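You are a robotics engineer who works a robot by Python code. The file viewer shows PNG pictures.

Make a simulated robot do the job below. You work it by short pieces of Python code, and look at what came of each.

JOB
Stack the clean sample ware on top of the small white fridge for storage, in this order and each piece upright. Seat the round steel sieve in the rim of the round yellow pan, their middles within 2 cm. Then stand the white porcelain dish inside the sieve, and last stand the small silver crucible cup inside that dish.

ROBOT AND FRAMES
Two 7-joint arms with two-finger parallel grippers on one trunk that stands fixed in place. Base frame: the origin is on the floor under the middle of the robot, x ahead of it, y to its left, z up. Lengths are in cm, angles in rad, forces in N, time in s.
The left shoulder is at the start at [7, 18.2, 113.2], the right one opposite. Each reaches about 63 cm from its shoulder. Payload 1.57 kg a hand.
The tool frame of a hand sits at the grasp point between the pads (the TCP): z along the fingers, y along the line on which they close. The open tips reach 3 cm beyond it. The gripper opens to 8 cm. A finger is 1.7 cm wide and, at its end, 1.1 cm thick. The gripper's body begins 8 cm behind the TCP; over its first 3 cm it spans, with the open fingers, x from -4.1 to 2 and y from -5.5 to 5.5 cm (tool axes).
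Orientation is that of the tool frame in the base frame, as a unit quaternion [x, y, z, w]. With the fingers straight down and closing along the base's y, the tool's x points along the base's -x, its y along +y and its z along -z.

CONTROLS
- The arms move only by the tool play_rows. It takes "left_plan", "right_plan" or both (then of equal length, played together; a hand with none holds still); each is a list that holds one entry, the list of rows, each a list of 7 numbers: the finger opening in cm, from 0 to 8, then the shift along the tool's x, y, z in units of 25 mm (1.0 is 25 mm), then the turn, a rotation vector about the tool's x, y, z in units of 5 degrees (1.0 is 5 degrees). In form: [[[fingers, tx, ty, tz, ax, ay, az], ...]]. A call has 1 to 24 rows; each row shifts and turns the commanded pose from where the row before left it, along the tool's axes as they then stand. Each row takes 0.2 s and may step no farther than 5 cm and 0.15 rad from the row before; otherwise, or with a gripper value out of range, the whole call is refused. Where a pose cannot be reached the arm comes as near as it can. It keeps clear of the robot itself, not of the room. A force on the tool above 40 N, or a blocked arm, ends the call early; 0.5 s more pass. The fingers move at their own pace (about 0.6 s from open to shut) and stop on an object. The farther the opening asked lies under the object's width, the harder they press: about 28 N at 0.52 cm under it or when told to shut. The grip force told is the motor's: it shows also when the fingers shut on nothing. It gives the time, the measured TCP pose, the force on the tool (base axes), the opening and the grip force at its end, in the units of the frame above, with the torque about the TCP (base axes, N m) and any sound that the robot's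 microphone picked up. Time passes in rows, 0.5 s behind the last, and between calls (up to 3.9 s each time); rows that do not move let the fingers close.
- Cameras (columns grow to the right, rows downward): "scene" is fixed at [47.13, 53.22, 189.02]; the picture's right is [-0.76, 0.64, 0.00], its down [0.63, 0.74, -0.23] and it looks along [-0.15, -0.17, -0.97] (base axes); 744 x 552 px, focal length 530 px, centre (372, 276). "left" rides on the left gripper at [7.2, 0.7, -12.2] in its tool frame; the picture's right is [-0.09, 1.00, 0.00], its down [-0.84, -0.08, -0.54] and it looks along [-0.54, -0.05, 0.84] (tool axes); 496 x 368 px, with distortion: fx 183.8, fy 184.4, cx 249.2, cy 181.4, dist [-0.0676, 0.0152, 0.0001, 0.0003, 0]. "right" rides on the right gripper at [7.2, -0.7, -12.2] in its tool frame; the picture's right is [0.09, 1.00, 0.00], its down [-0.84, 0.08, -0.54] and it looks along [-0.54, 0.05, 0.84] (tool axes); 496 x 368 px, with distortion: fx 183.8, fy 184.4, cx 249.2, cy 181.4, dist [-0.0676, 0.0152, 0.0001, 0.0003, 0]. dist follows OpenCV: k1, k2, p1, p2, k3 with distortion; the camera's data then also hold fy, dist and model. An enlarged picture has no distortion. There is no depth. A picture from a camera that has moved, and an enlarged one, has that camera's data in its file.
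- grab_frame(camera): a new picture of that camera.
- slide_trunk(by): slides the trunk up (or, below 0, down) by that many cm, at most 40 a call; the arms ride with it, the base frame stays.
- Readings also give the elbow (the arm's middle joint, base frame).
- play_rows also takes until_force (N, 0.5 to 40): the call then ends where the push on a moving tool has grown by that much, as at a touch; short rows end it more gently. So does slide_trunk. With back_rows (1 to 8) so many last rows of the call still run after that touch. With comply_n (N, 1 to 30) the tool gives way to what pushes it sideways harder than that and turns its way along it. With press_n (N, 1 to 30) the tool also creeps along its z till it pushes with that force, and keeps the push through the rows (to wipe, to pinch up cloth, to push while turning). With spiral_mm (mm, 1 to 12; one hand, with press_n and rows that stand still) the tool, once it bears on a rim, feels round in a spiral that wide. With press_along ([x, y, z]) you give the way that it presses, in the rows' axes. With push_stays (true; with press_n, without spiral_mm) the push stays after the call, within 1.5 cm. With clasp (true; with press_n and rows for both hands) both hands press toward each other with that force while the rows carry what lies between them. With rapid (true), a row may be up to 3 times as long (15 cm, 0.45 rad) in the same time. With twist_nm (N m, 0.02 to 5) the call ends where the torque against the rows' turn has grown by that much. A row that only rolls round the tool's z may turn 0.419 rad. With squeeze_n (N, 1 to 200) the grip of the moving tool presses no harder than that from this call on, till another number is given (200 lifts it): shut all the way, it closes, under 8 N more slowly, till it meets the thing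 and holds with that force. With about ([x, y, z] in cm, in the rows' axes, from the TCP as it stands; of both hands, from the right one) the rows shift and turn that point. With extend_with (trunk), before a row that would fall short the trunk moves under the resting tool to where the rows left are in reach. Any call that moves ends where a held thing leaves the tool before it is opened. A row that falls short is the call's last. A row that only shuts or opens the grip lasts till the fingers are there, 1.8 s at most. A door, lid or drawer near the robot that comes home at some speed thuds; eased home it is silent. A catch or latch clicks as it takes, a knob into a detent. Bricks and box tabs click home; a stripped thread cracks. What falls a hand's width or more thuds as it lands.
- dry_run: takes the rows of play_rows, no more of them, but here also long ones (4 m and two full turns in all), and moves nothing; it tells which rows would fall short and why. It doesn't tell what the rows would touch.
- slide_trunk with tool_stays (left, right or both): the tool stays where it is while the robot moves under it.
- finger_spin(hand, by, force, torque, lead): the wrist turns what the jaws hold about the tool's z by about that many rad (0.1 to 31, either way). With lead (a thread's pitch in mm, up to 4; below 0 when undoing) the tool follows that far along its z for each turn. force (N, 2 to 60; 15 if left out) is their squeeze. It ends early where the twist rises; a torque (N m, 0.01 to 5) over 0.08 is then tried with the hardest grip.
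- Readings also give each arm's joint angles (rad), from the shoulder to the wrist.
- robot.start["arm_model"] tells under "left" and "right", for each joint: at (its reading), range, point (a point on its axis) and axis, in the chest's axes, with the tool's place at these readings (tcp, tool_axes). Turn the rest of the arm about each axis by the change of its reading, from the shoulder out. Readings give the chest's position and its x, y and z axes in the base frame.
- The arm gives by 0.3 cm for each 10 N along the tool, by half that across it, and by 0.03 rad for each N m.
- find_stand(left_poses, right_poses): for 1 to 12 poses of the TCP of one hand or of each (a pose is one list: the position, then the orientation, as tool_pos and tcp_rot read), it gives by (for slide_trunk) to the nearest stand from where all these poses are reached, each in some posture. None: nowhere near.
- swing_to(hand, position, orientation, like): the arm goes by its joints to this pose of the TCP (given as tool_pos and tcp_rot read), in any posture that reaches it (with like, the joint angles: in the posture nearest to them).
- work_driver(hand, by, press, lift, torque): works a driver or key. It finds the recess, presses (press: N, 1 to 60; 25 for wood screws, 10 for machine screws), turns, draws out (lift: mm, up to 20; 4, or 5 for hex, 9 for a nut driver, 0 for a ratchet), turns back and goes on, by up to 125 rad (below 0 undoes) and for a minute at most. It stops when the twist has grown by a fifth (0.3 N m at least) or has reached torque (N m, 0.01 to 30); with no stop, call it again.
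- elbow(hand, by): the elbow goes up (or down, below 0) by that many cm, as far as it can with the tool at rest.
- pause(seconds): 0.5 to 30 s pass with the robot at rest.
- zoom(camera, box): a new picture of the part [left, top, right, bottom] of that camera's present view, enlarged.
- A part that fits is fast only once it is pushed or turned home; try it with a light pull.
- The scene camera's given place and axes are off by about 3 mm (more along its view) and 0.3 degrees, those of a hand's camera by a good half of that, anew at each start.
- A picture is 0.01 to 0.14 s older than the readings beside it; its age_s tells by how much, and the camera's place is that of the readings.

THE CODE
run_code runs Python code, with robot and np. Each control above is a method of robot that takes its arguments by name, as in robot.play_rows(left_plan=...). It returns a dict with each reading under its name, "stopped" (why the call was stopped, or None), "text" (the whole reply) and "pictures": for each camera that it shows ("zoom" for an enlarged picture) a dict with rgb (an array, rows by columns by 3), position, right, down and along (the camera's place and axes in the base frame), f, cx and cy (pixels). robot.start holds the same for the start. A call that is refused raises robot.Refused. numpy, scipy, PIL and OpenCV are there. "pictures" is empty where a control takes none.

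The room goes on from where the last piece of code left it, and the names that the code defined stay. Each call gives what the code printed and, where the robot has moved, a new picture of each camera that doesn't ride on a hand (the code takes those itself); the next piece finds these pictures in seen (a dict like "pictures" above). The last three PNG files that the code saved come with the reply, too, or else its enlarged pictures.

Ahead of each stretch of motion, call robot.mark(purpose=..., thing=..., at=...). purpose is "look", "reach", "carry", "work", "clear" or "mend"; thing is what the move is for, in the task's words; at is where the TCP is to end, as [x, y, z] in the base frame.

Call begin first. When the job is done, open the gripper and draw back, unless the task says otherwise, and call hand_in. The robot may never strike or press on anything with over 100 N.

Request:
begin()

```text
The code runs in /workdir/runs/start0.
t: 0.0
left_tool_pos: [26.62, 35.83, 112.58]
left_tcp_rot: [0.0, 1.0, 0.0, 0.0]
left_force: [-0.8, 0.2, 0.8]
left_ft_torque: [-0.02, 0.0, -0.01]
left_width: 7.99
left_grasp_force: 0.0
left_joint angles: [0.103, 2.135, 0.281, 1.548, 2.161, -1.92, 0.14]
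left_elbow: [7.94, 36.03, 125.4]
right_tool_pos: [27.78, 3.16, 118.26]
right_tcp_rot: [0.0, 1.0, 0.0, -0.001]
right_force: [0.5, 0.4, 0.4]
right_ft_torque: [0.01, 0.0, -0.01]
right_width: 8.02
right_grasp_force: 0.1
right_joint angles: [2.412, -0.106, -1.45, 0.96, -0.836, 2.009, -1.848]
right_elbow: [20.73, -13.63, 129.23]
trunk travel left (down, up): [-76.9, 17.1]
chest position: [0.19, 0.25, 113.15]
chest axes: [[1.0, -0.0002, -0.0017], [0.0002, 1.0, -0.0021], [0.0017, 0.0021, 1.0]]
at 0 s; pictures: scene
```

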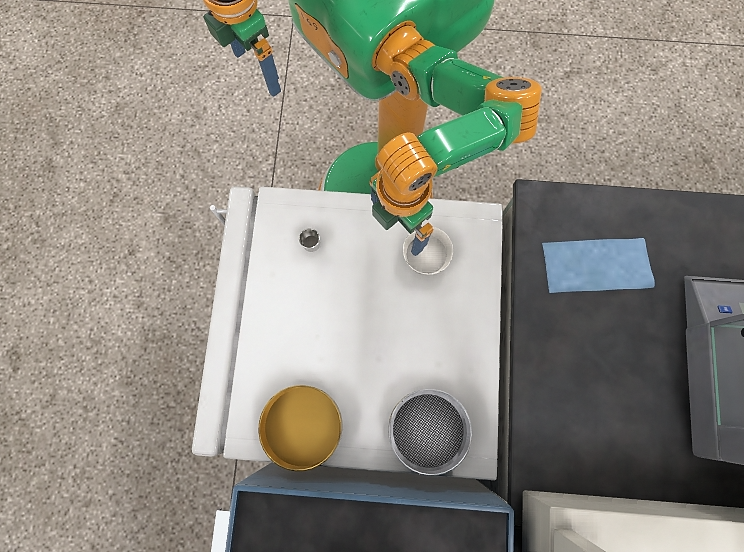

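```python
from PIL import Image
import cv2
print(robot.start.keys())
print(robot.start['arm_model'])
S0=robot.start['pictures']['scene']
print({k:v for k,v in S0.items() if k!='rgb'})
def save(p,name,scale=1):
    im=Image.fromarray(p['rgb'] if isinstance(p,dict) else p)
    if scale!=1: im=im.resize((int(im.width*scale),int(im.height*scale)),Image.LANCZOS)
    im.save(name)
L0=robot.grab_frame(camera='left')
print(L0['text'])
L0=L0['pictures']['left']
print({k:v for k,v in L0.items() if k!='rgb'})
R0=robot.grab_frame(camera='right')['pictures']['right']
save(L0,'l0.png',2);save(R0,'r0.png',2)
Z0=robot.zoom(camera='scene',box=[180,170,540,500])['pictures']['zoom']
print({k:v for k,v in Z0.items() if k!='rgb'},Z0['rgb'].shape)
save(Z0,'z0.png')
```

```text
dict_keys(['stopped', 'text', 't', 'left_tool_pos', 'left_tcp_rot', 'left_force', 'left_ft_torque', 'left_width', 'left_grasp_force', 'left_joint angles', 'left_elbow', 'right_tool_pos', 'right_tcp_rot', 'right_force', 'right_ft_torque', 'right_width', 'right_grasp_force', 'right_joint angles', 'right_elbow', 'trunk travel left (down, up)', 'chest position', 'chest axes', 'pictures', 'arm_model'])
{'left': {'at': [0.10315, 2.13454, 0.28082, 1.54863, 2.16124, -1.92039, 0.13928], 'range': [[-1.15192, 2.96706], [-0.40143, 2.56563], [-2.56563, 2.56563], [0.03491, 2.51327], [-2.86234, 2.86234], [-2.00713, 2.00713], [-3.00197, 3.00197]], 'point': [[6.81, 12.75, 0.02], [6.81, 17.97, 0.03], [6.44, 23.5, 3.52], [7.67, 36.07, 12.42], [13.5, 37.13, 15.82], [26.24, 35.35, 20.55], [26.26, 35.37, 15.05]], 'axis': [[0.0, -1.0, -0.0021], [0.9945, -0.0002, 0.1047], [0.056, -0.8442, -0.5331], [0.3607, 0.515, -0.7776], [-0.9295, 0.1301, -0.345], [-0.1373, -0.9905, -0.0038], [-0.0032, -0.0034, 1.0]], 'slides': [False, False, False, False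, False, False, False], 'tcp': [26.31, 35.42, -0.45], 'tool_axes': [[-1.0, -0.0015, -0.0032], [-0.0016, 1.0, 0.0034], [0.0032, 0.0034, -1.0]]}, 'right': {'at': [2.41222, -0.10716, -1.45037, 0.9608, -0.83566, 2.0087, -1.84813], 'range': [[-1.15192, 2.96706], [-0.40143, 2.56563], [-2.56563, 2.56563], [0.03491, 2.51327], [-2.86234, 2.86234], [-2.00713, 2.00713], [-3.00197, 3.00197]], 'point': [[6.81, -13.21, -0.04], [6.81, -18.44, -0.05], [11.14, -17.74, 4.82], [20.89, -13.92, 16.18], [23.91, -9.39, 20.3], [27.3, 2.53, 26.16], [27.31, 2.55, 20.66]], 'axis': [[0.0, -1.0, -0.0021], [0.7468, 0.0014, -0.6651], [0.6613, 0.1054, 0.7427], [-0.7328, -0.1208, 0.6696], [0.2474, 0.8694, 0.4277], [-0.9616, 0.2743, -0.0013], [0.0024, 0.0035, -1.0]], 'slides': [False, False, False, False, False, False, False], 'tcp': [27.35, 2.61, 5.16], 'tool_axes': [[-1.0, 0.0005, -0.0024], [0.0005, 1.0, 0.0035], [0.0024, 0.0035, -1.0]]}}
{'position': array([ 47.13,  53.22, 189.02]), 'right': array([-0.7642,  0.6449,  0.    ]), 'down': array([ 0.6282,  0.7445, -0.2261]), 'along': array([-0.1458, -0.1728, -0.9741]), 'f': 529.7, 'cx': 372.0, 'cy': 276.0, 'age_s': 0.038}
taken
{'position': array([ 19.59,  36.69, 124.73]), 'right': array([ 8.97e-02,  9.96e-01, -7.00e-04]), 'down': array([ 0.8363, -0.075 ,  0.5431]), 'along': array([ 0.5408, -0.0493, -0.8396]), 'f': 183.8, 'cx': 249.2, 'cy': 181.4, 'fy': 184.4, 'dist': array([-0.0676,  0.0152,  0.0001,  0.0003,  0.    ]), 'model': 'radial', 'age_s': 0.053}
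{'position': array([ 47.13,  53.22, 189.02]), 'right': array([-0.7642,  0.6449,  0.    ]), 'down': array([ 0.6282,  0.7445, -0.2261]), 'along': array([-0.1458, -0.1728, -0.9741]), 'f': 886.0, 'cx': 392.1, 'cy': 177.3, 'age_s': 0.038} (552, 744, 3)
at 0 s; pictures: l0.png, r0.png, z0.png
```

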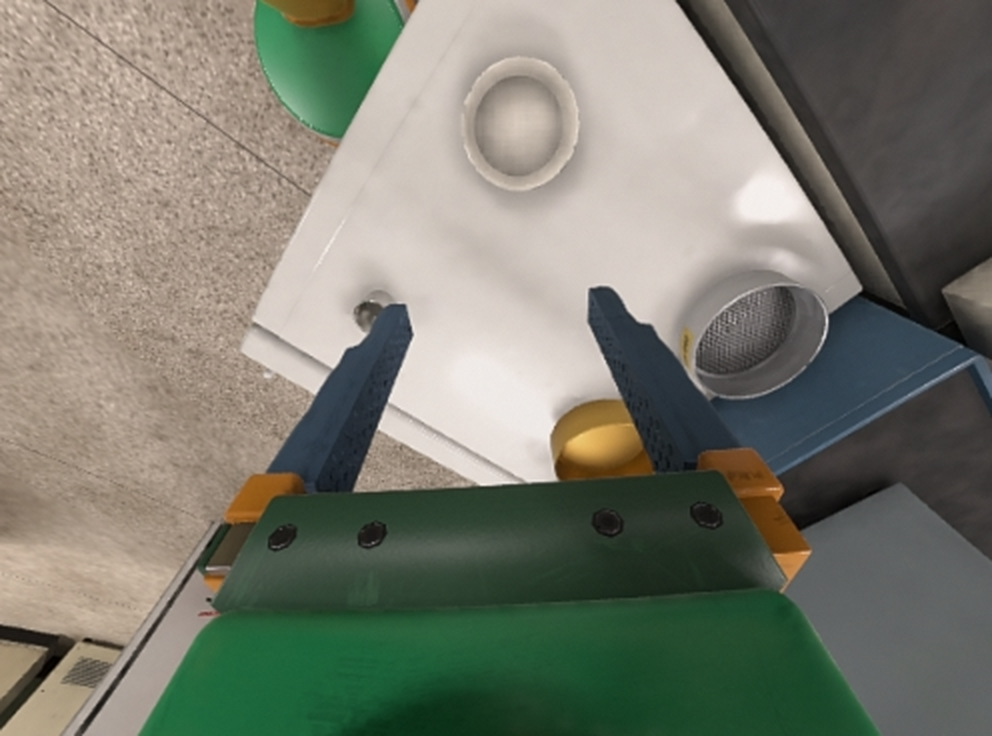

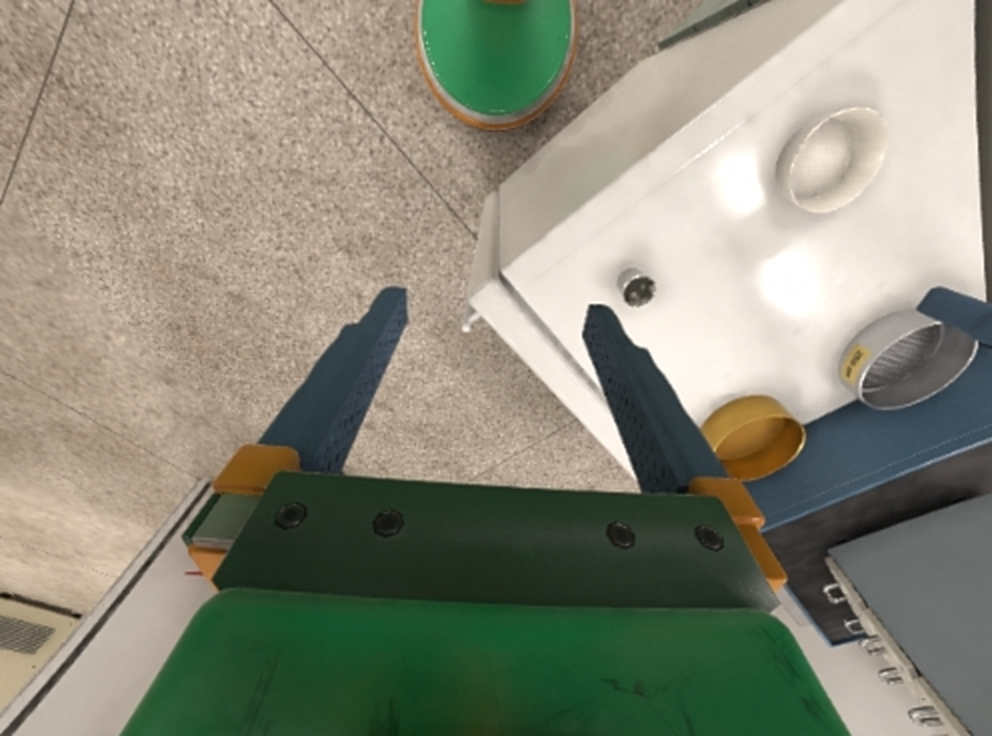

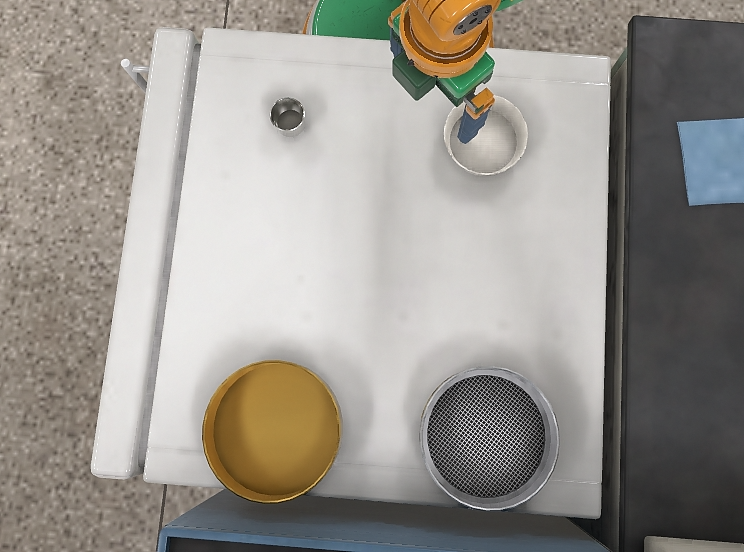

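```python
def zm(cam,cx,cy,w):
    h=w*552/744
    return robot.zoom(camera=cam,box=[cx-w/2,cy-h/2,cx+w/2,cy+h/2])['pictures']['zoom']
P={}
P['s_pan']=zm('scene',300,427,130);P['s_sieve']=zm('scene',430,431,130);P['s_dish']=zm('scene',428,250,124);P['s_cup']=zm('scene',309,239,124)
P['l_dish']=zm('left',260,62,110);P['l_sieve']=zm('left',377,167,110);P['l_pan']=zm('left',300,215,90);P['l_cup']=zm('left',188,156,83)
P['r_dish']=zm('right',416,80,90);P['r_sieve']=zm('right',450,180,90);P['r_pan']=zm('right',377,218,90);P['r_cup']=zm('right',319,143,83)
def mont(keys,name):
    ims=[P[k]['rgb'] for k in keys]
    print([i.shape for i in ims])
    Image.fromarray(np.vstack([np.hstack(ims[:2]),np.hstack(ims[2:])])).save(name)
for c in 'slr': mont([c+'_pan',c+'_sieve',c+'_dish',c+'_cup'],c+'m.png')
```

```text
[(552, 744, 3), (552, 744, 3), (552, 744, 3), (552, 744, 3)]
[(369, 496, 3), (369, 496, 3), (369, 496, 3), (369, 496, 3)]
[(369, 496, 3), (369, 496, 3), (369, 496, 3), (369, 496, 3)]
at 0 s; pictures: sm.png, lm.png, rm.png
```

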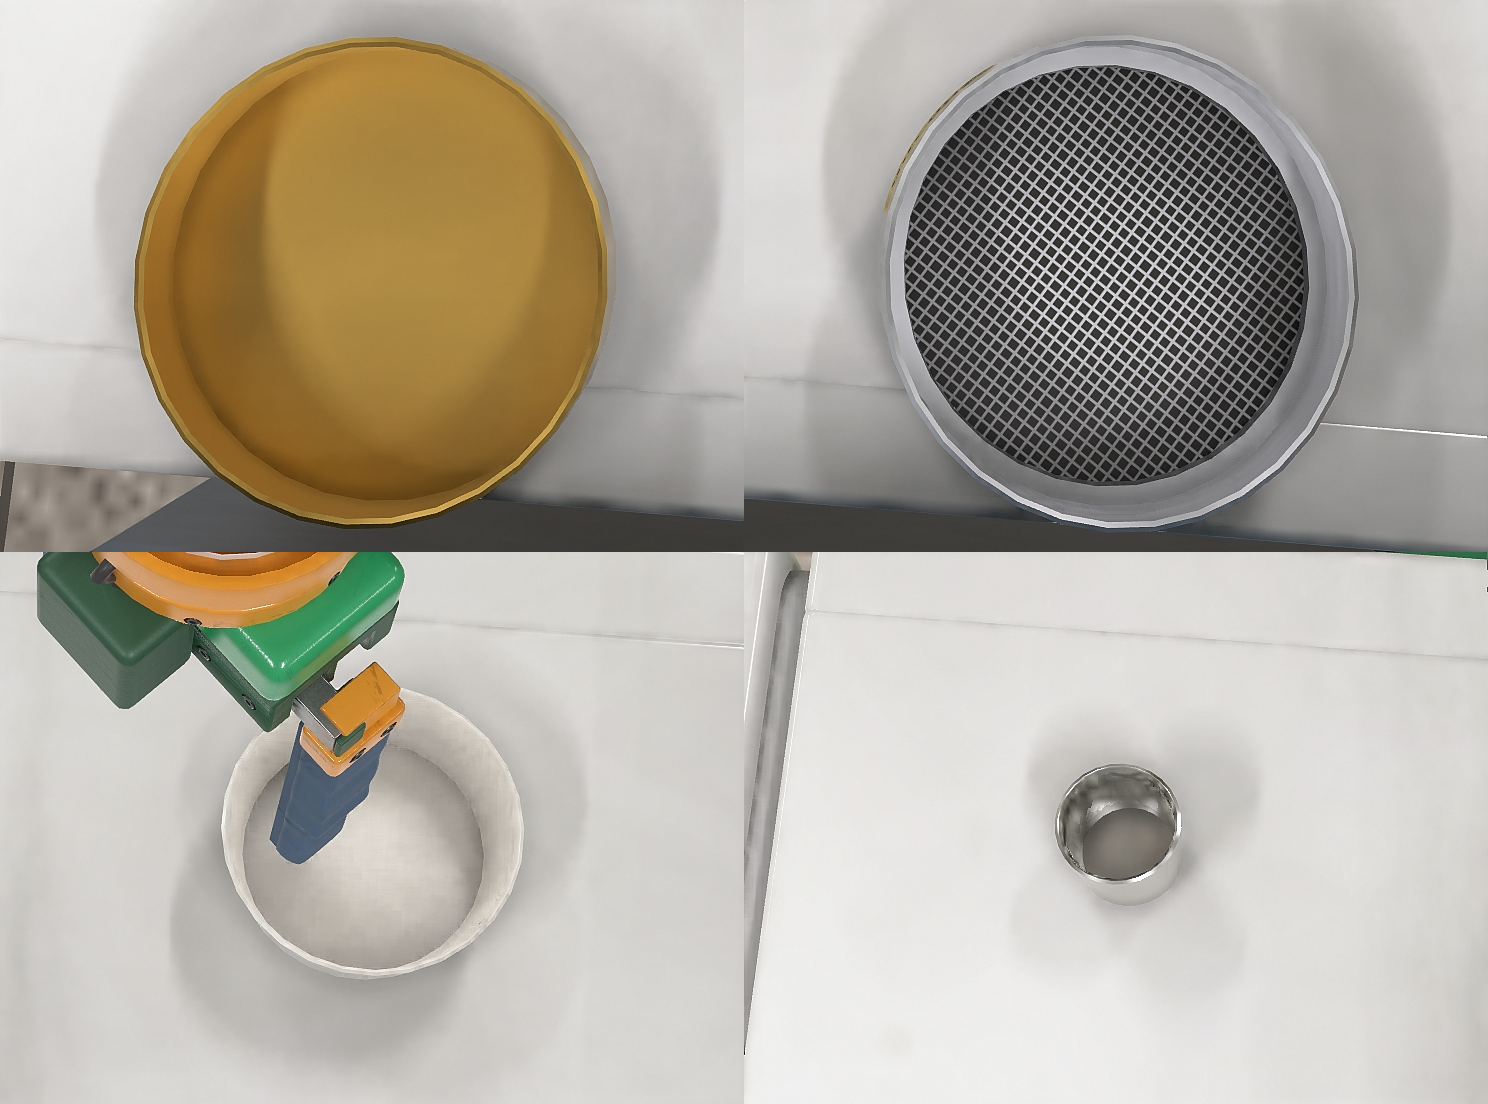

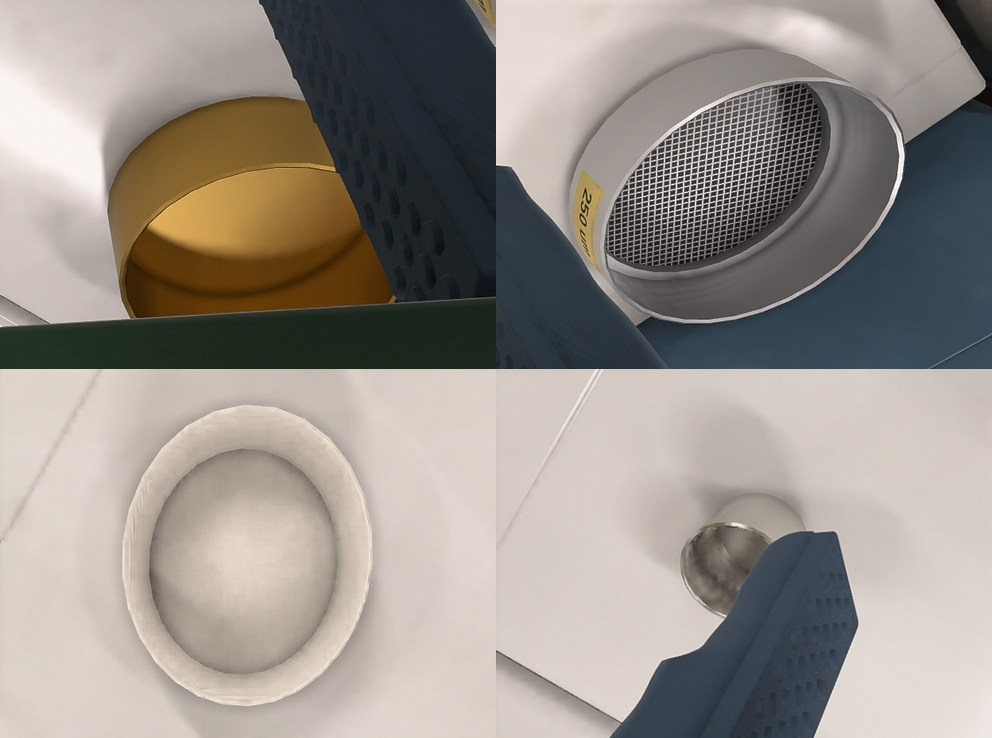

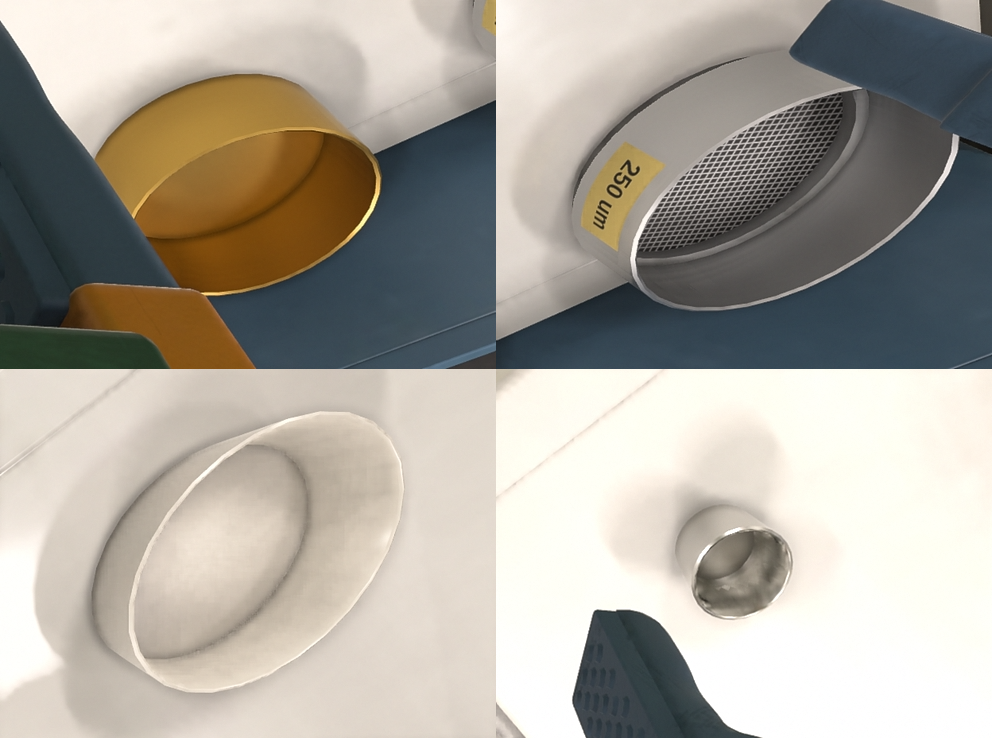

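```python
from scipy.optimize import least_squares
from scipy.spatial.transform import Rotation as Rot
def ray(p,u,v):
    if 'dist' in p and p.get('dist') is not None and np.any(p['dist']):
        K=np.array([[p['f'],0,p['cx']],[0,p.get('fy',p['f']),p['cy']],[0,0,1]])
        x,y=cv2.undistortPoints(np.array([[[u,v]]],float),K,np.array(p['dist']))[0,0]
    else: x=(u-p['cx'])/p['f'];y=(v-p['cy'])/p.get('fy',p['f'])
    d=p['right']*x+p['down']*y+p['along'];return np.array(p['position']),d/np.linalg.norm(d)
def onz(p,u,v,z):
    o,d=ray(p,u,v);return o+d*(z-o[2])/d[2]
def proj(p,X):
    X=np.atleast_2d(X)-p['position'];c=np.stack([X@p['right'],X@p['down'],X@p['along']],1)
    if 'dist' in p and p.get('dist') is not None and np.any(p['dist']):
        K=np.array([[p['f'],0,p['cx']],[0,p.get('fy',p['f']),p['cy']],[0,0,1]])
        return cv2.projectPoints(c,np.zeros(3),np.zeros(3),K,np.array(p['dist']))[0][:,0]
    return np.stack([c[:,0]/c[:,2]*p['f']+p['cx'],c[:,1]/c[:,2]*p.get('fy',p['f'])+p['cy']],1)
def tri(obs):
    A=np.zeros((3,3));b=np.zeros(3)
    for p,u,v in obs:
        o,d=ray(p,u,v);M=np.eye(3)-np.outer(d,d);A+=M;b+=M@o
    X=np.linalg.solve(A,b)
    return X,[np.linalg.norm(np.cross(X-ray(*o)[0],ray(*o)[1])).round(2) for o in obs]
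def circ(c,n=360):
    t=np.linspace(0,2*np.pi,n);return np.stack([c[0]+c[3]*np.cos(t),c[1]+c[3]*np.sin(t),np.full(n,c[2])],1)
def cres(p,pts,c):
    # signed perpendicular distance (cm) of ray to circle
    C=circ(c,1440);out=[]
    for u,v in pts:
        o,d=ray(p,u,v);dd=np.linalg.norm(np.cross(C-o,d),axis=1).min()
        X=onz(p,u,v,c[2]);out.append(dd*np.sign(np.hypot(X[0]-c[0],X[1]-c[1])-c[3]))
    return np.array(out)
def fitc(obs,c0):
    f=lambda c:np.concatenate([cres(p,pts,c) for p,pts in obs])
    r=least_squares(f,c0,diff_step=1e-3);return r.x,r.fun
def sh(pts,dx,dy): return [(u-dx,v-dy) for u,v in pts]
O={}
O['pan']=[(P['s_pan'],[(135,290),(372,37),(607,270),(372,529),(202,116),(537,102),(545,455),(196,455)]),
 (P['r_pan'],[(381,185),(300,128),(220,145),(160,185),(230,295),(330,260)]),
 (P['l_pan'],[(119,285),(160,213),(230,175),(310,162)])]
O['sieve']=[(P['s_sieve'],sh([(885,270),(1115,36),(1358,290),(1120,531),(953,108),(1280,104),(1292,462),(950,452)],744,0)),
 (P['l_sieve'],sh([(905,155),(800,77),(700,107),(601,250),(690,323),(820,280),(630,168)],496,0)),
 (P['r_sieve'],sh([(631,260),(720,311),(850,273),(945,185),(780,111),(690,167)],496,0))]
O['dish']=[(P['s_dish'],sh([(222,825),(523,830),(370,979),(470,718),(265,940),(480,937)],0,552)),
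 (P['l_dish'],sh([(247,405),(123,560),(372,550),(247,706)],0,369)),
 (P['r_dish'],sh([(330,411),(404,485),(210,693),(129,610),(185,490),(335,620)],0,369))]
O['cup']=[(P['s_cup'],sh([(1056,824),(1118,764),(1182,824),(1118,883)],744,552)),
 (P['l_cup'],sh([(681,565),(730,521),(705,607)],496,369)),
 (P['r_cup'],sh([(691,583),(750,527),(793,565),(735,620)],496,369))]
C={}
for k,c0 in dict(pan=[58,50,92,7.5],sieve=[40,66,92,7.5],dish=[18,39,90,5],cup=[35,22,90,2]).items():
    C[k],r=fitc(O[k],c0);print(k,C[k].round(2),r.round(2))
```

```text
pan [60.38 48.66 89.22  7.53] [-0.04 -0.01 -0.08 -0.05  0.01 -0.03  0.16 -0.02  0.06  0.26  0.18 -0.03
 -0.21  0.03  0.25 -0.23 -0.28 -0.12]
sieve [42.67 64.53 89.4   7.53] [-0.02  0.01 -0.11 -0.04 -0.05 -0.06 -0.04  0.04  0.09 -0.02  0.02 -0.01
  0.15  0.04 -0.01 -0.04 -0.27  0.13  0.11  0.15  0.08]
dish [19.71 38.51 87.61  5.08] [ 0.23 -0.41  0.16 -0.26  0.46 -0.16  0.15 -0.05  0.04 -0.1   0.41  0.35
 -0.36 -0.36 -0.01 -0.13]
cup [36.21 21.22 87.68  2.17] [ 0.14 -0.29 -0.24  0.14  0.22 -0.05  0.17 -0.19  0.24  0.18 -0.32]
at 0 s; pictures: none, as the robot has not moved
```

```python
P['s_c1']=zm('scene',250,200,124);P['s_c2']=zm('scene',495,485,124);P['s_c3']=zm('scene',235,475,124);P['s_c4']=zm('scene',500,200,124)
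mont(['s_c1','s_c4','s_c3','s_c2'],'sm.png')
P['l_c1']=zm('left',135,160,83);P['l_c2']=zm('left',455,160,100);P['r_c1']=zm('right',255,138,83);P['r_c2']=zm('right',410,260,140)
mont(['l_c1','l_c2','r_c1','r_c2'],'lm.png')
```

```text
[(552, 744, 3), (552, 744, 3), (552, 744, 3), (552, 744, 3)]
Traceback (most recent call last):
  File "code4", line 4, in <module>
    P['l_c1']=zm('left',135,160,83);P['l_c2']=zm('left',455,160,100);P['r_c1']=zm('right',255,138,83);P['r_c2']=zm('right',410,260,140)
                                              ~~^^^^^^^^^^^^^^^^^^^^
  File "code2", line 4, in zm
    return robot.zoom(camera=cam,box=[cx-w/2,cy-h/2,cx+w/2,cy+h/2])['pictures']['zoom']
           ~~~~~~~~~~^^^^^^^^^^^^^^^^^^^^^^^^^^^^^^^^^^^^^^^^^^^^^^
Refused: 505.0 is not a number from 0 to 496
at 0 s; pictures: sm.png
```

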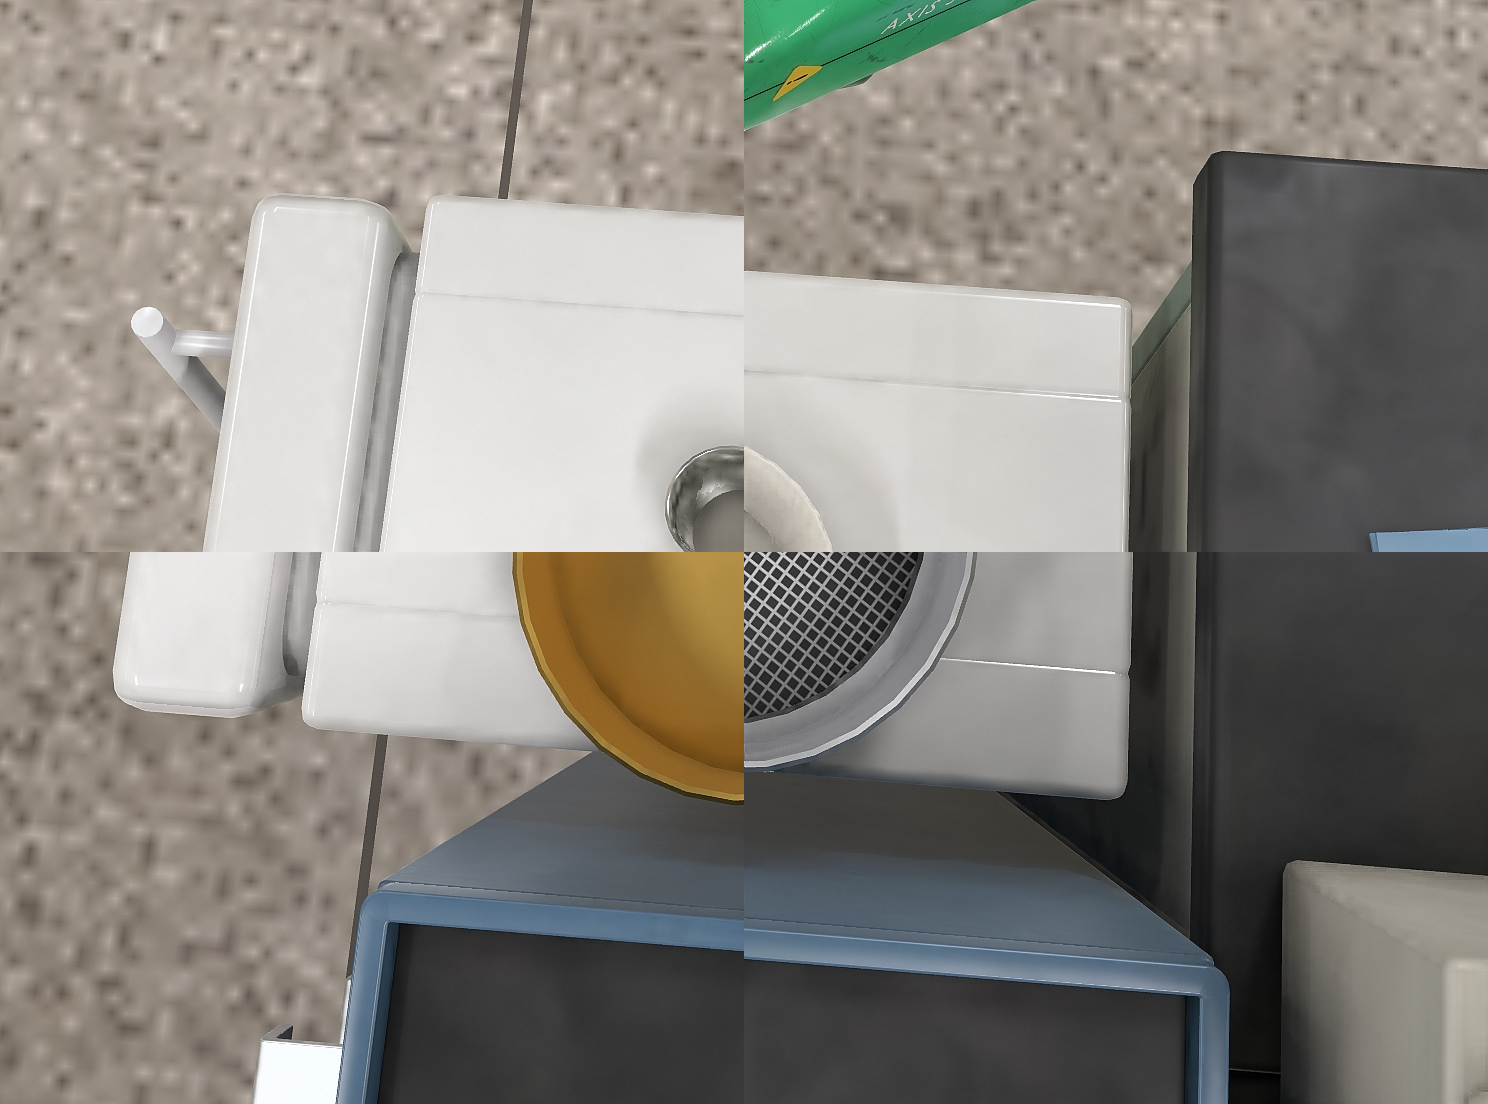

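```python
P['l_c1']=zm('left',135,160,83);P['l_c2']=zm('left',445,165,100);P['r_c1']=zm('right',255,138,83);P['r_c2']=zm('right',410,260,160)
mont(['l_c1','l_c2','r_c1','r_c2'],'lm.png')
```

```text
[(369, 496, 3), (369, 496, 3), (369, 496, 3), (369, 496, 3)]
at 0 s; pictures: lm.png
```

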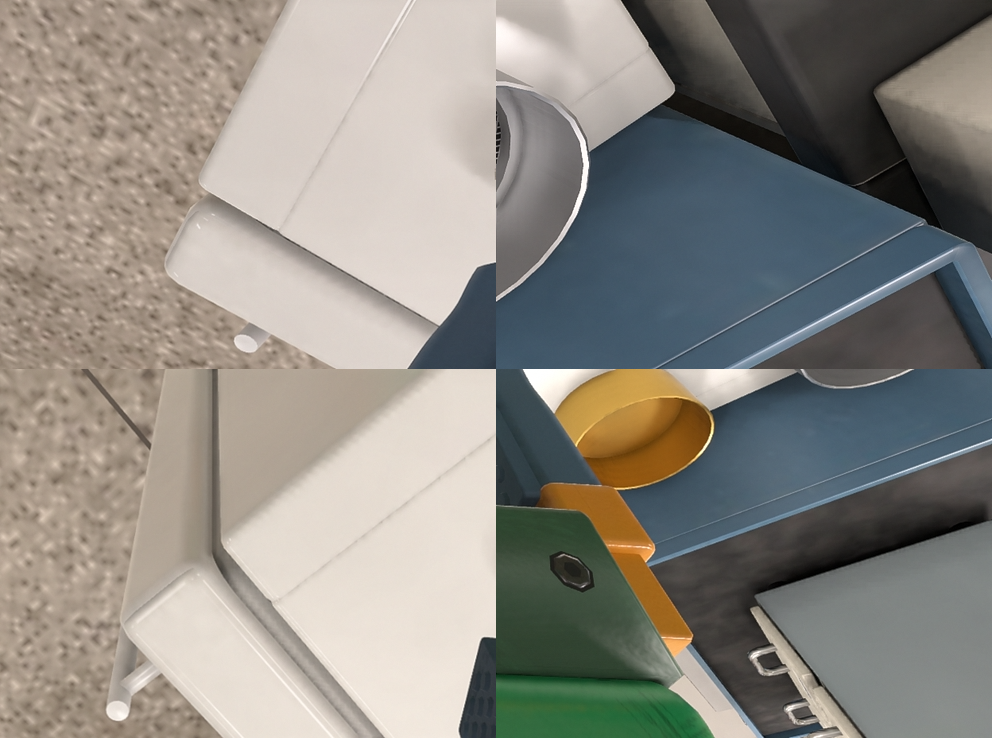

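```python
PT={'seam1':[('s_c1',417,293),('l_c1',277,232),('r_c1',272,602-369)],
'handle':[('s_c1',147,322),('l_c1',246,343),('r_c1',117,711-369)],
'seam2':[('s_c2',1129-744,673-552),('l_c2',649-496,47)],
'blue':[('s_c2',1186-744,996-552),('l_c2',935-496,272)]}
for k,v in PT.items(): print(k,tri([(P[a],u,w) for a,u,w in v]))
def adj(p,d):
    q=dict(p);R=Rot.from_rotvec(d[3:]).as_matrix()
    q['position']=np.array(p['position'])+d[:3]
    for a in('right','down','along'):q[a]=R@p[a]
    return q
def cres(p,pts,c):
    out=[]
    for u,v in pts:
        o,d=ray(p,u,v);X=o+d*(c[2]-o[2])/d[2];r=X[:2]-c[:2];n=np.linalg.norm(r);r=r/n
        t=np.array([-r[1],r[0],0]);m=np.cross(d,t);m/=np.linalg.norm(m)
        out.append((n-c[3])*abs(m[:2]@r))
    return np.array(out)
names={id(v):k for k,v in P.items()}
def unpack(x):
    D={c:x[i*6:i*6+6] for i,c in enumerate('slr')};Cc={k:x[18+4*i:22+4*i] for i,k in enumerate(O)};X={k:x[34+3*i:37+3*i] for i,k in enumerate(PT)}
    return D,Cc,X
def F(x):
    D,Cc,X=unpack(x);r=[]
    for c in 'slr':
        s=1 if c=='s' else .6
        r+=list(D[c][:3]/(.3*s))+list(D[c][3:]/(.005*s))
    for k in O:
        for p,pts in O[k]: r+=list(cres(adj(p,D[names[id(p)][0]]),pts,Cc[k])/.07)
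    for k in PT:
        for a,u,v in PT[k]:
            o,d=ray(adj(P[a],D[a[0]]),u,v);r+=list(np.cross(X[k]-o,d)/.1)
    return np.array(r)
x0=np.concatenate([np.zeros(18)]+[C[k] for k in O]+[tri([(P[a],u,w) for a,u,w in v])[0] for v in PT.values()])
r=least_squares(F,x0);D,Cc,X=unpack(r.x)
np.set_printoptions(suppress=True,precision=3,linewidth=150)
print(D,Cc,X,r.fun.round(1),sep='\n')
print(np.sqrt(np.diag(np.linalg.inv(r.jac.T@r.jac))))
```

```text
seam1 (array([39.2212689 ,  6.5888984 , 83.72960637]), [np.float64(0.46), np.float64(0.43), np.float64(0.37)])
handle (array([47.18113286, -0.37069555, 80.35823725]), [np.float64(0.45), np.float64(0.47), np.float64(0.31)])
seam2 (array([36.2672801 , 76.78152098, 84.49766657]), [np.float64(0.03), np.float64(0.03)])
blue (array([42.15963234, 80.97557947, 96.76154778]), [np.float64(0.11), np.float64(0.11)])
{'s': array([-0.081, -0.007,  0.191, -0.003,  0.004, -0.009]), 'l': array([-0.026, -0.158, -0.043,  0.002,  0.002,  0.002]), 'r': array([ 0.055,  0.16 , -0.026, -0.   , -0.004,  0.001])}
{'pan': array([59.813, 48.318, 89.826,  7.475]), 'sieve': array([42.332, 64.235, 89.759,  7.505]), 'dish': array([19.484, 38.432, 88.052,  5.019]), 'cup': array([35.798, 21.203, 88.376,  2.085])}
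{'seam1': array([38.734,  6.813, 84.606]), 'handle': array([46.54 , -0.031, 81.353]), 'seam2': array([35.996, 76.576, 84.65 ]), 'blue': array([41.944, 80.795, 96.81 ])}
[-0.3 -0.   0.6 -0.6  0.8 -1.8 -0.1 -0.9 -0.2  0.6  0.7  0.6  0.3  0.9 -0.1 -0.  -1.2  0.2 -0.   0.7 -1.  -0.8  0.8  0.1  2.2 -0.1 -1.5  0.9  0.9
 -1.1 -1.1  0.8  0.8 -2.2 -1.6  1.4 -0.6  0.1 -0.8 -0.4 -1.  -0.3  0.   0.2  0.2 -0.1  0.8 -0.1  0.5 -1.1  0.4  1.  -0.7  2.7  0.3 -0.1  0.3 -0.2
 -0.8  0.2  1.8  2.5 -0.7  0.4 -0.6 -0.1  0.1  0.2  0.5  0.1 -1.4 -0.6 -2.1 -0.1 -0.1  0.2 -0.5 -0.2  0.4 -0.2  0.4 -0.5  0.1  0.3  0.6 -0.1 -0.
 -0.4 -0.1 -0.1 -0.2  0.  -0.1  0.2  0.1 -0.1  0.   0.3 -0.2 -0.1 -0.5 -0.  -0.  -0.1 -0.   0.   0.   0.1  0.6  0.8  0.2 -0.4 -0.3 -0.8]
[0.254 0.246 0.261 0.003 0.003 0.002 0.14  0.141 0.143 0.002 0.002 0.002 0.142 0.155 0.139 0.002 0.002 0.002 0.217 0.191 0.253 0.038 0.183 0.226
 0.255 0.037 0.152 0.16  0.251 0.028 0.159 0.151 0.254 0.026 0.182 0.182 0.318 0.209 0.206 0.343 0.203 0.297 0.338 0.206 0.299 0.275]
at 0 s; pictures: none, as the robot has not moved
```

```python
A=lambda k:adj(P[k],D[k[0]])
P['s_lh']=zm('scene',405,205,160);P['s_rh']=zm('scene',245,60,160)
P['l_f']=zm('left',170,200,170);P['l_f2']=zm('left',335,195,170)
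Image.fromarray(np.hstack([P['s_lh']['rgb'],P['s_rh']['rgb']])).save('a.png')
save(np.hstack([P['l_f']['rgb'],P['l_f2']['rgb']]),'b.png',1.5)
# blue cabinet's edge
for z in (97.5,):
    print(onz(A('s_c3'),385,890-552,z),onz(A('s_c2'),1210-744,966-552,z))
print('fridge edge',onz(A('s_c3'),320,729-552,84.4),onz(A('s_c2'),1110-744,799-552,84.4))
def over(p,cs,scale=1):
    im=cv2.resize(p['rgb'],None,fx=scale,fy=scale,interpolation=cv2.INTER_CUBIC).copy()
    cols=[(255,0,0),(0,255,0),(0,0,255),(255,0,255),(0,255,255)]
    for i,c in enumerate(cs):
        pts=circ(c,90) if np.ndim(c)==1 else c
        for u,v in proj(p,pts): 
            if abs(u)<5000 and abs(v)<5000: cv2.circle(im,(int(round(u*scale)),int(round(v*scale))),1,cols[i%5],-1)
    return im
s=Cc['sieve'];d=Cc['dish'];c=Cc['cup'];pn=Cc['pan']
ims=[over(A('r_sieve'),[s,[s[0],s[1],85.4,7.5],[s[0],s[1],84.6,7.1]],1.5),over(A('l_sieve'),[s,[s[0],s[1],85.4,7.5],[s[0],s[1],85.4,6.7]],1.5),
over(A('r_dish'),[d,[d[0],d[1],84.6,4.3],[d[0],d[1],84.9,4.1]],1.5),over(A('r_cup'),[c,[c[0],c[1],84.6,1.7]],1.5)]
Image.fromarray(np.vstack([np.hstack(ims[:2]),np.hstack(ims[2:])])).save('c.png')
```

```text
[72.242 49.054 97.5  ] [40.891 80.529 97.5  ]
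fridge edge [74.507 43.357 84.4  ] [38.999 78.931 84.4  ]
at 0 s; pictures: a.png, b.png, c.png
```

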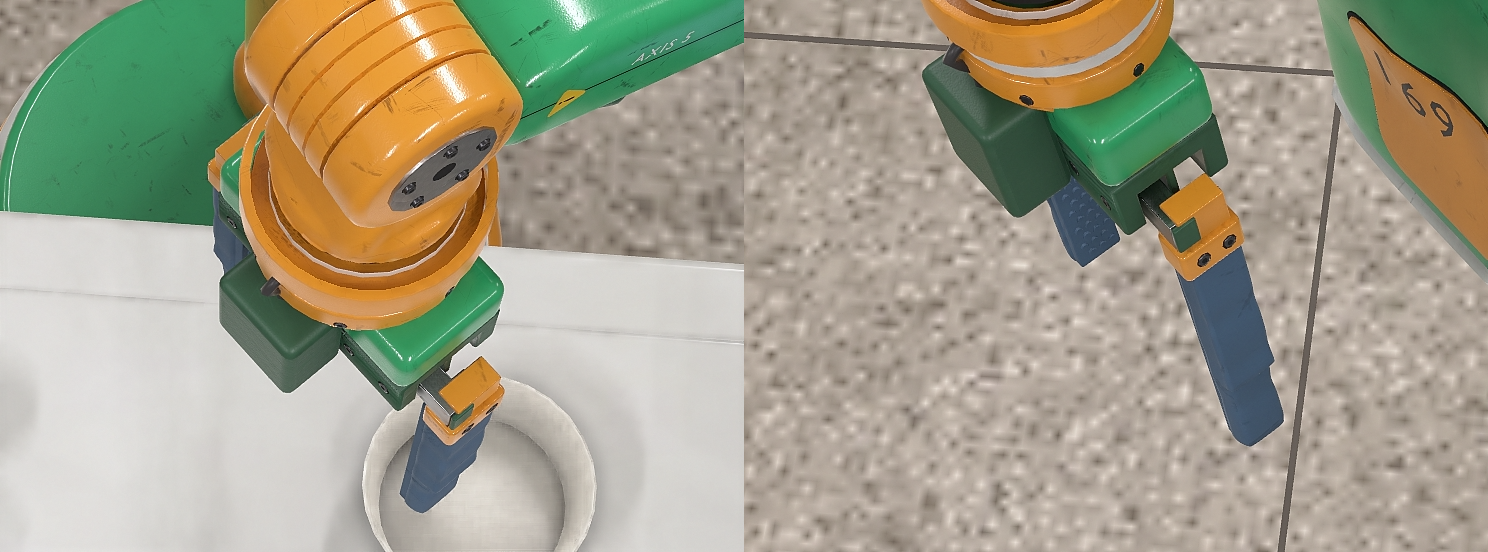

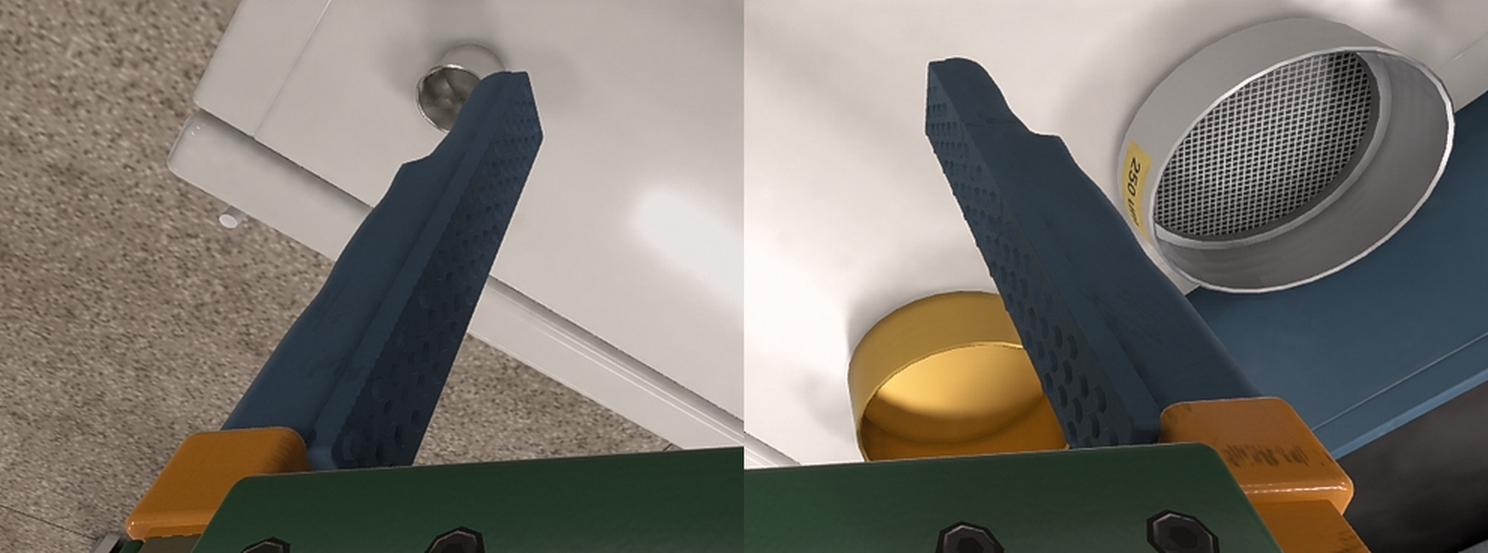

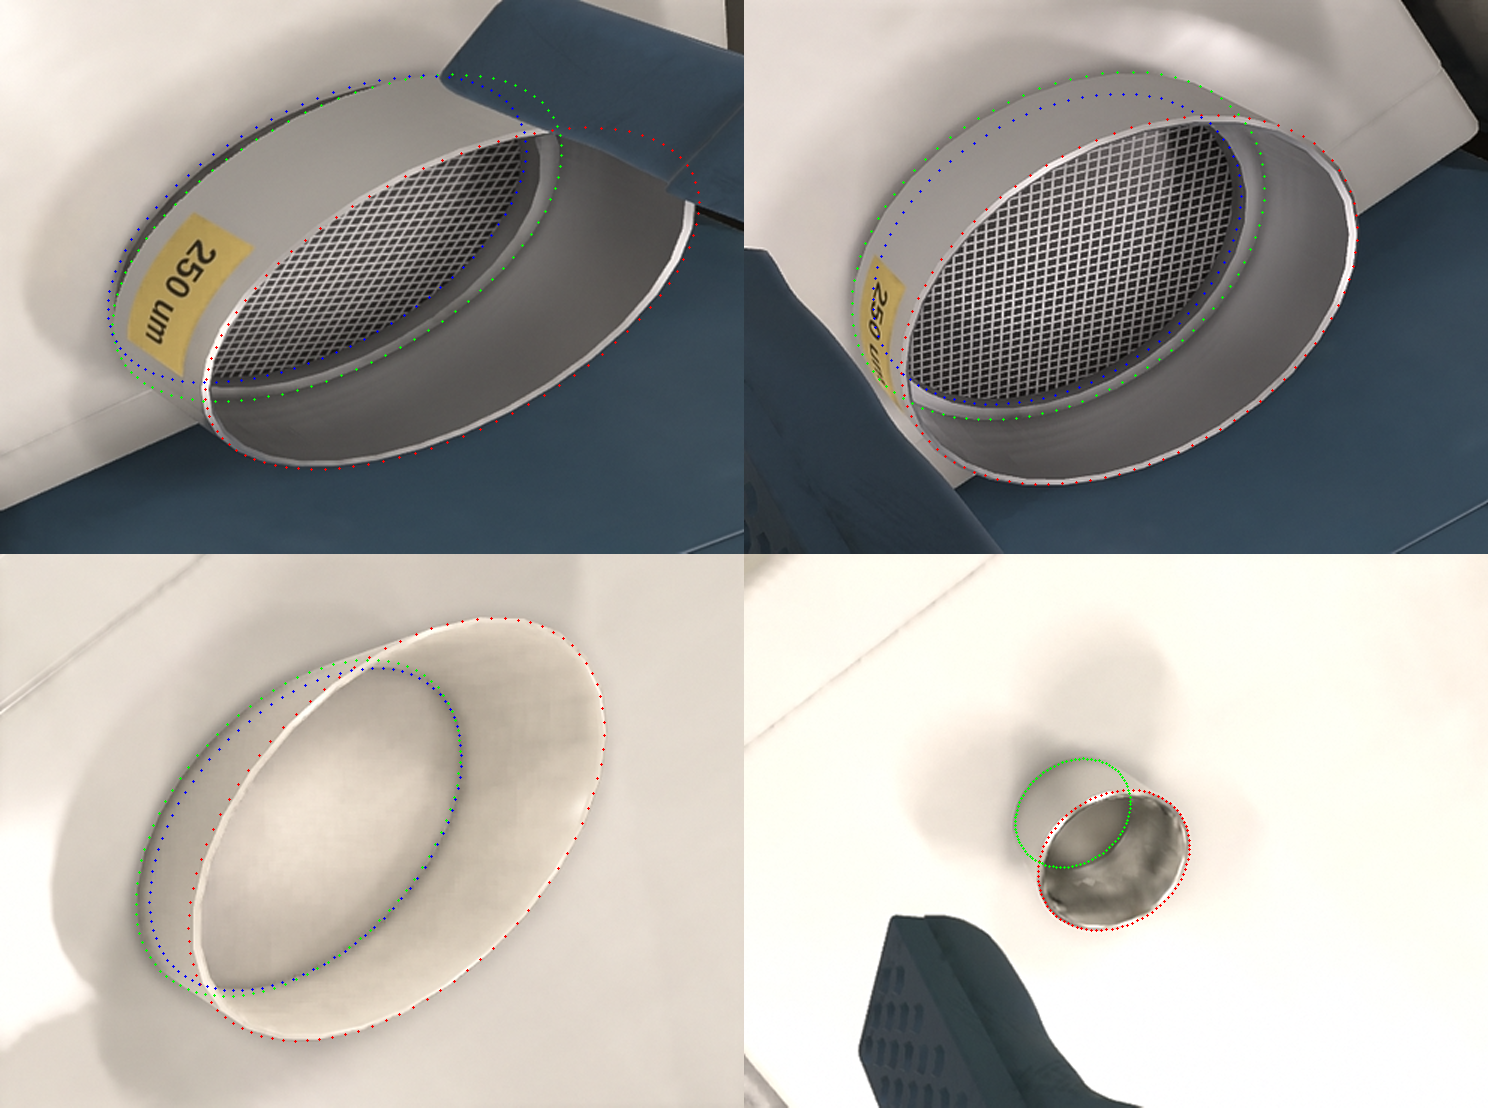

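```python
st=robot.start
p0=np.array(st['left_tool_pos']);R0_=Rot.from_quat(st['left_tcp_rot']).as_matrix()
def tool_plane(p,u,v,ax,val,pos=p0,R=R0_):
    o,d=ray(p,u,v);o=R.T@(o-pos);d=R.T@d;return o+d*(val-o[ax])/d[ax]
for u,v in [(527,72),(490,76),(460,110),(432,156),(401,164),(385,195),(320,290),(222,428)]:
    print('out',tool_plane(P['l_f'],u/1.5,v/1.5,0,.85))
for u,v in [(527,72),(542,135),(480,275),(413,465),(335,455)]:
    print('pad',tool_plane(P['l_f'],u/1.5,v/1.5,1,-4))
for u,v in [(930,62),(926,130),(990,280),(1070,447),(1132,435)]:
    print('pad2',tool_plane(P['l_f2'],(u-744)/1.5,v/1.5,1,4))
M=st['arm_model']['left'];at=np.array(M['at']);rng=np.array(M['range']);pts=np.array(M['point']);axs=np.array(M['axis'])
chp=np.array(st['chest position']);chR=np.array(st['chest axes']).T
def fk(q,dz=0):
    R=np.eye(3);t=np.zeros(3);J=[]
    for i in range(7):
        J.append(R@pts[i]+t)
        Ri=Rot.from_rotvec(axs[i]/np.linalg.norm(axs[i])*(q[i]-at[i])).as_matrix()
        t=R@(pts[i]-Ri@pts[i])+t;R=R@Ri
    o=chp+[0,0,dz]
    return chR@(R@M['tcp']+t)+o,chR@R@np.array(M['tool_axes']).T,np.array(J)@chR.T+o
def ik(p,R,q0,dz=0):
    def f(q):
        a,B,_=fk(q,dz);return np.r_[a-p,20*Rot.from_matrix(B@R.T).as_rotvec(),.03*(q-q0)]
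    r=least_squares(f,np.clip(q0,rng[:,0]+.01,rng[:,1]-.01),bounds=(rng[:,0],rng[:,1]));return r.x,np.linalg.norm(r.fun[:6])
for q4 in (.035,.1,.2,.3,.4,.5,.6,.7):
    q=at.copy();q[3]=q4;J=fk(q)[2];print(q4,np.linalg.norm(J[5]-J[1]))
SH=fk(at)[2][1];print(SH)
def ori(head,tilt,roll=0):
    # heading (deg), tilt from vertical (deg), roll about heading (deg)
    return (Rot.from_euler('z',head,degrees=True)*Rot.from_euler('x',roll,degrees=True)*Rot.from_euler('y',-tilt,degrees=True)).as_matrix()@R0_
print(ori(0,55))
```

```text
out [ 0.85  -3.818  2.812]
out [ 0.85  -4.606  2.764]
out [ 0.85  -4.795  1.191]
out [ 0.85  -4.767 -0.608]
out [ 0.85  -5.251 -0.81 ]
out [ 0.85  -5.155 -1.812]
out [ 0.85  -5.158 -4.188]
out [ 0.85  -5.203 -6.527]
pad [ 0.609 -4.     3.395]
pad [-0.954 -4.     3.36 ]
pad [-0.83  -4.    -1.921]
pad [-1.124 -4.    -5.583]
pad [ 0.471 -4.    -6.672]
pad2 [1.293 4.    1.753]
pad2 [-0.2   4.    1.82]
pad2 [-0.357  4.    -2.976]
pad2 [-0.229  4.    -6.271]
pad2 [ 1.166  4.    -7.306]
0.035 42.06939091644273
0.1 42.16887979891121
0.2 42.235087664561696
0.3 42.195893934191965
0.4 42.05139695033927
0.5 41.801959519866045
0.6 41.448208056406635
0.7 40.99103110130016
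[  7.004  18.219 113.131]
[[-0.574  0.     0.819]
 [ 0.     1.     0.   ]
 [-0.819  0.    -0.574]]
at 0 s; pictures: none, as the robot has not moved
```

```python
def pinch(c,head,tilt,side,d,rr,roll=0):
    # c rim circle; returns TCP pos, R
    e=np.radians(90-tilt);su=.85*np.sin(e);sl=-(d+.85/np.cos(e))/np.tan(e);mid=(su+sl)/2
    Rz=Rot.from_euler('z',head,degrees=True).as_matrix();Rx=Rot.from_euler('x',roll,degrees=True).as_matrix()
    R=ori(head,tilt,roll)
    tip=np.array(c[:3])+Rz@(np.array([0,side*rr,0])+Rx@np.array([-mid,0,-d]))
    return tip-2.9*R[:,2],R
def pose(p,R): return [float(x) for x in list(p)+list(Rot.from_matrix(R).as_quat())]
for side,hp,hs in((-1,8,25),(1,51,68)):
  for tilt,d_ in((50,1.9),(55,1.7),(60,1.5)):
    a=pinch(s,hs,tilt,side,d_,7.25);b=pinch([pn[0],pn[1],94.15],hp,tilt,side,d_,7.25)
    out=[]
    for p,R in(a,b):
        w=p-21*R[:,2];q,e=ik(p,R,at,-10);out.append((round(np.linalg.norm((w-SH)[:2]),1),round(w[2],1),q.round(2),round(e,2)))
    print(side,tilt,*out,sep='\n  ');print(robot.find_stand(left_poses=[pose(*a),pose(*b)])['text'])
```

```text
-1
  50
  (np.float64(39.8), np.float64(103.2), array([ 0.81,  1.21, -0.26,  0.9 ,  1.11, -0.98, -0.15]), np.float64(0.0))
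  (np.float64(42.5), np.float64(107.6), array([-1.15,  2.53,  0.33,  0.59,  2.86, -0.54, -0.37]), np.float64(0.99))
by: None
-1
  55
  (np.float64(38.9), np.float64(101.8), array([ 0.57,  1.27, -0.16,  1.02,  1.18, -0.82, -0.07]), np.float64(0.0))
  (np.float64(41.5), np.float64(106.2), array([-1.15,  2.49,  0.38,  0.66,  2.86, -0.43, -0.41]), np.float64(0.34))
by: None
-1
  60
  (np.float64(38.1), np.float64(100.2), array([ 0.35,  1.3 , -0.07,  1.09,  1.22, -0.66, -0.01]), np.float64(0.0))
  (np.float64(40.7), np.float64(104.6), array([-1.15,  2.42,  0.45,  0.75,  2.82, -0.28, -0.45]), np.float64(0.0))
by: None
1
  50
  (np.float64(40.0), np.float64(103.2), array([ 0.81,  1.26, -0.32,  0.87,  0.55, -1.09,  0.67]), np.float64(0.0))
  (np.float64(42.5), np.float64(107.6), array([-1.15,  2.57,  0.08,  0.54,  2.28, -0.63,  0.75]), np.float64(0.85))
by: None
1
  55
  (np.float64(38.9), np.float64(101.8), array([ 0.57,  1.3 , -0.22,  1.01,  0.52, -1.03,  0.83]), np.float64(0.0))
  (np.float64(41.5), np.float64(106.2), array([-1.15,  2.57,  0.09,  0.6 ,  2.08, -0.56,  0.94]), np.float64(0.15))
by: None
1
  60
  (np.float64(38.0), np.float64(100.2), array([ 0.37,  1.32, -0.14,  1.1 ,  0.44, -0.97,  0.98]), np.float64(0.0))
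  (np.float64(40.7), np.float64(104.6), array([-1.12,  2.49,  0.25,  0.76,  1.55, -0.56,  1.3 ]), np.float64(0.0))
by: None
at 0 s; pictures: scene
```

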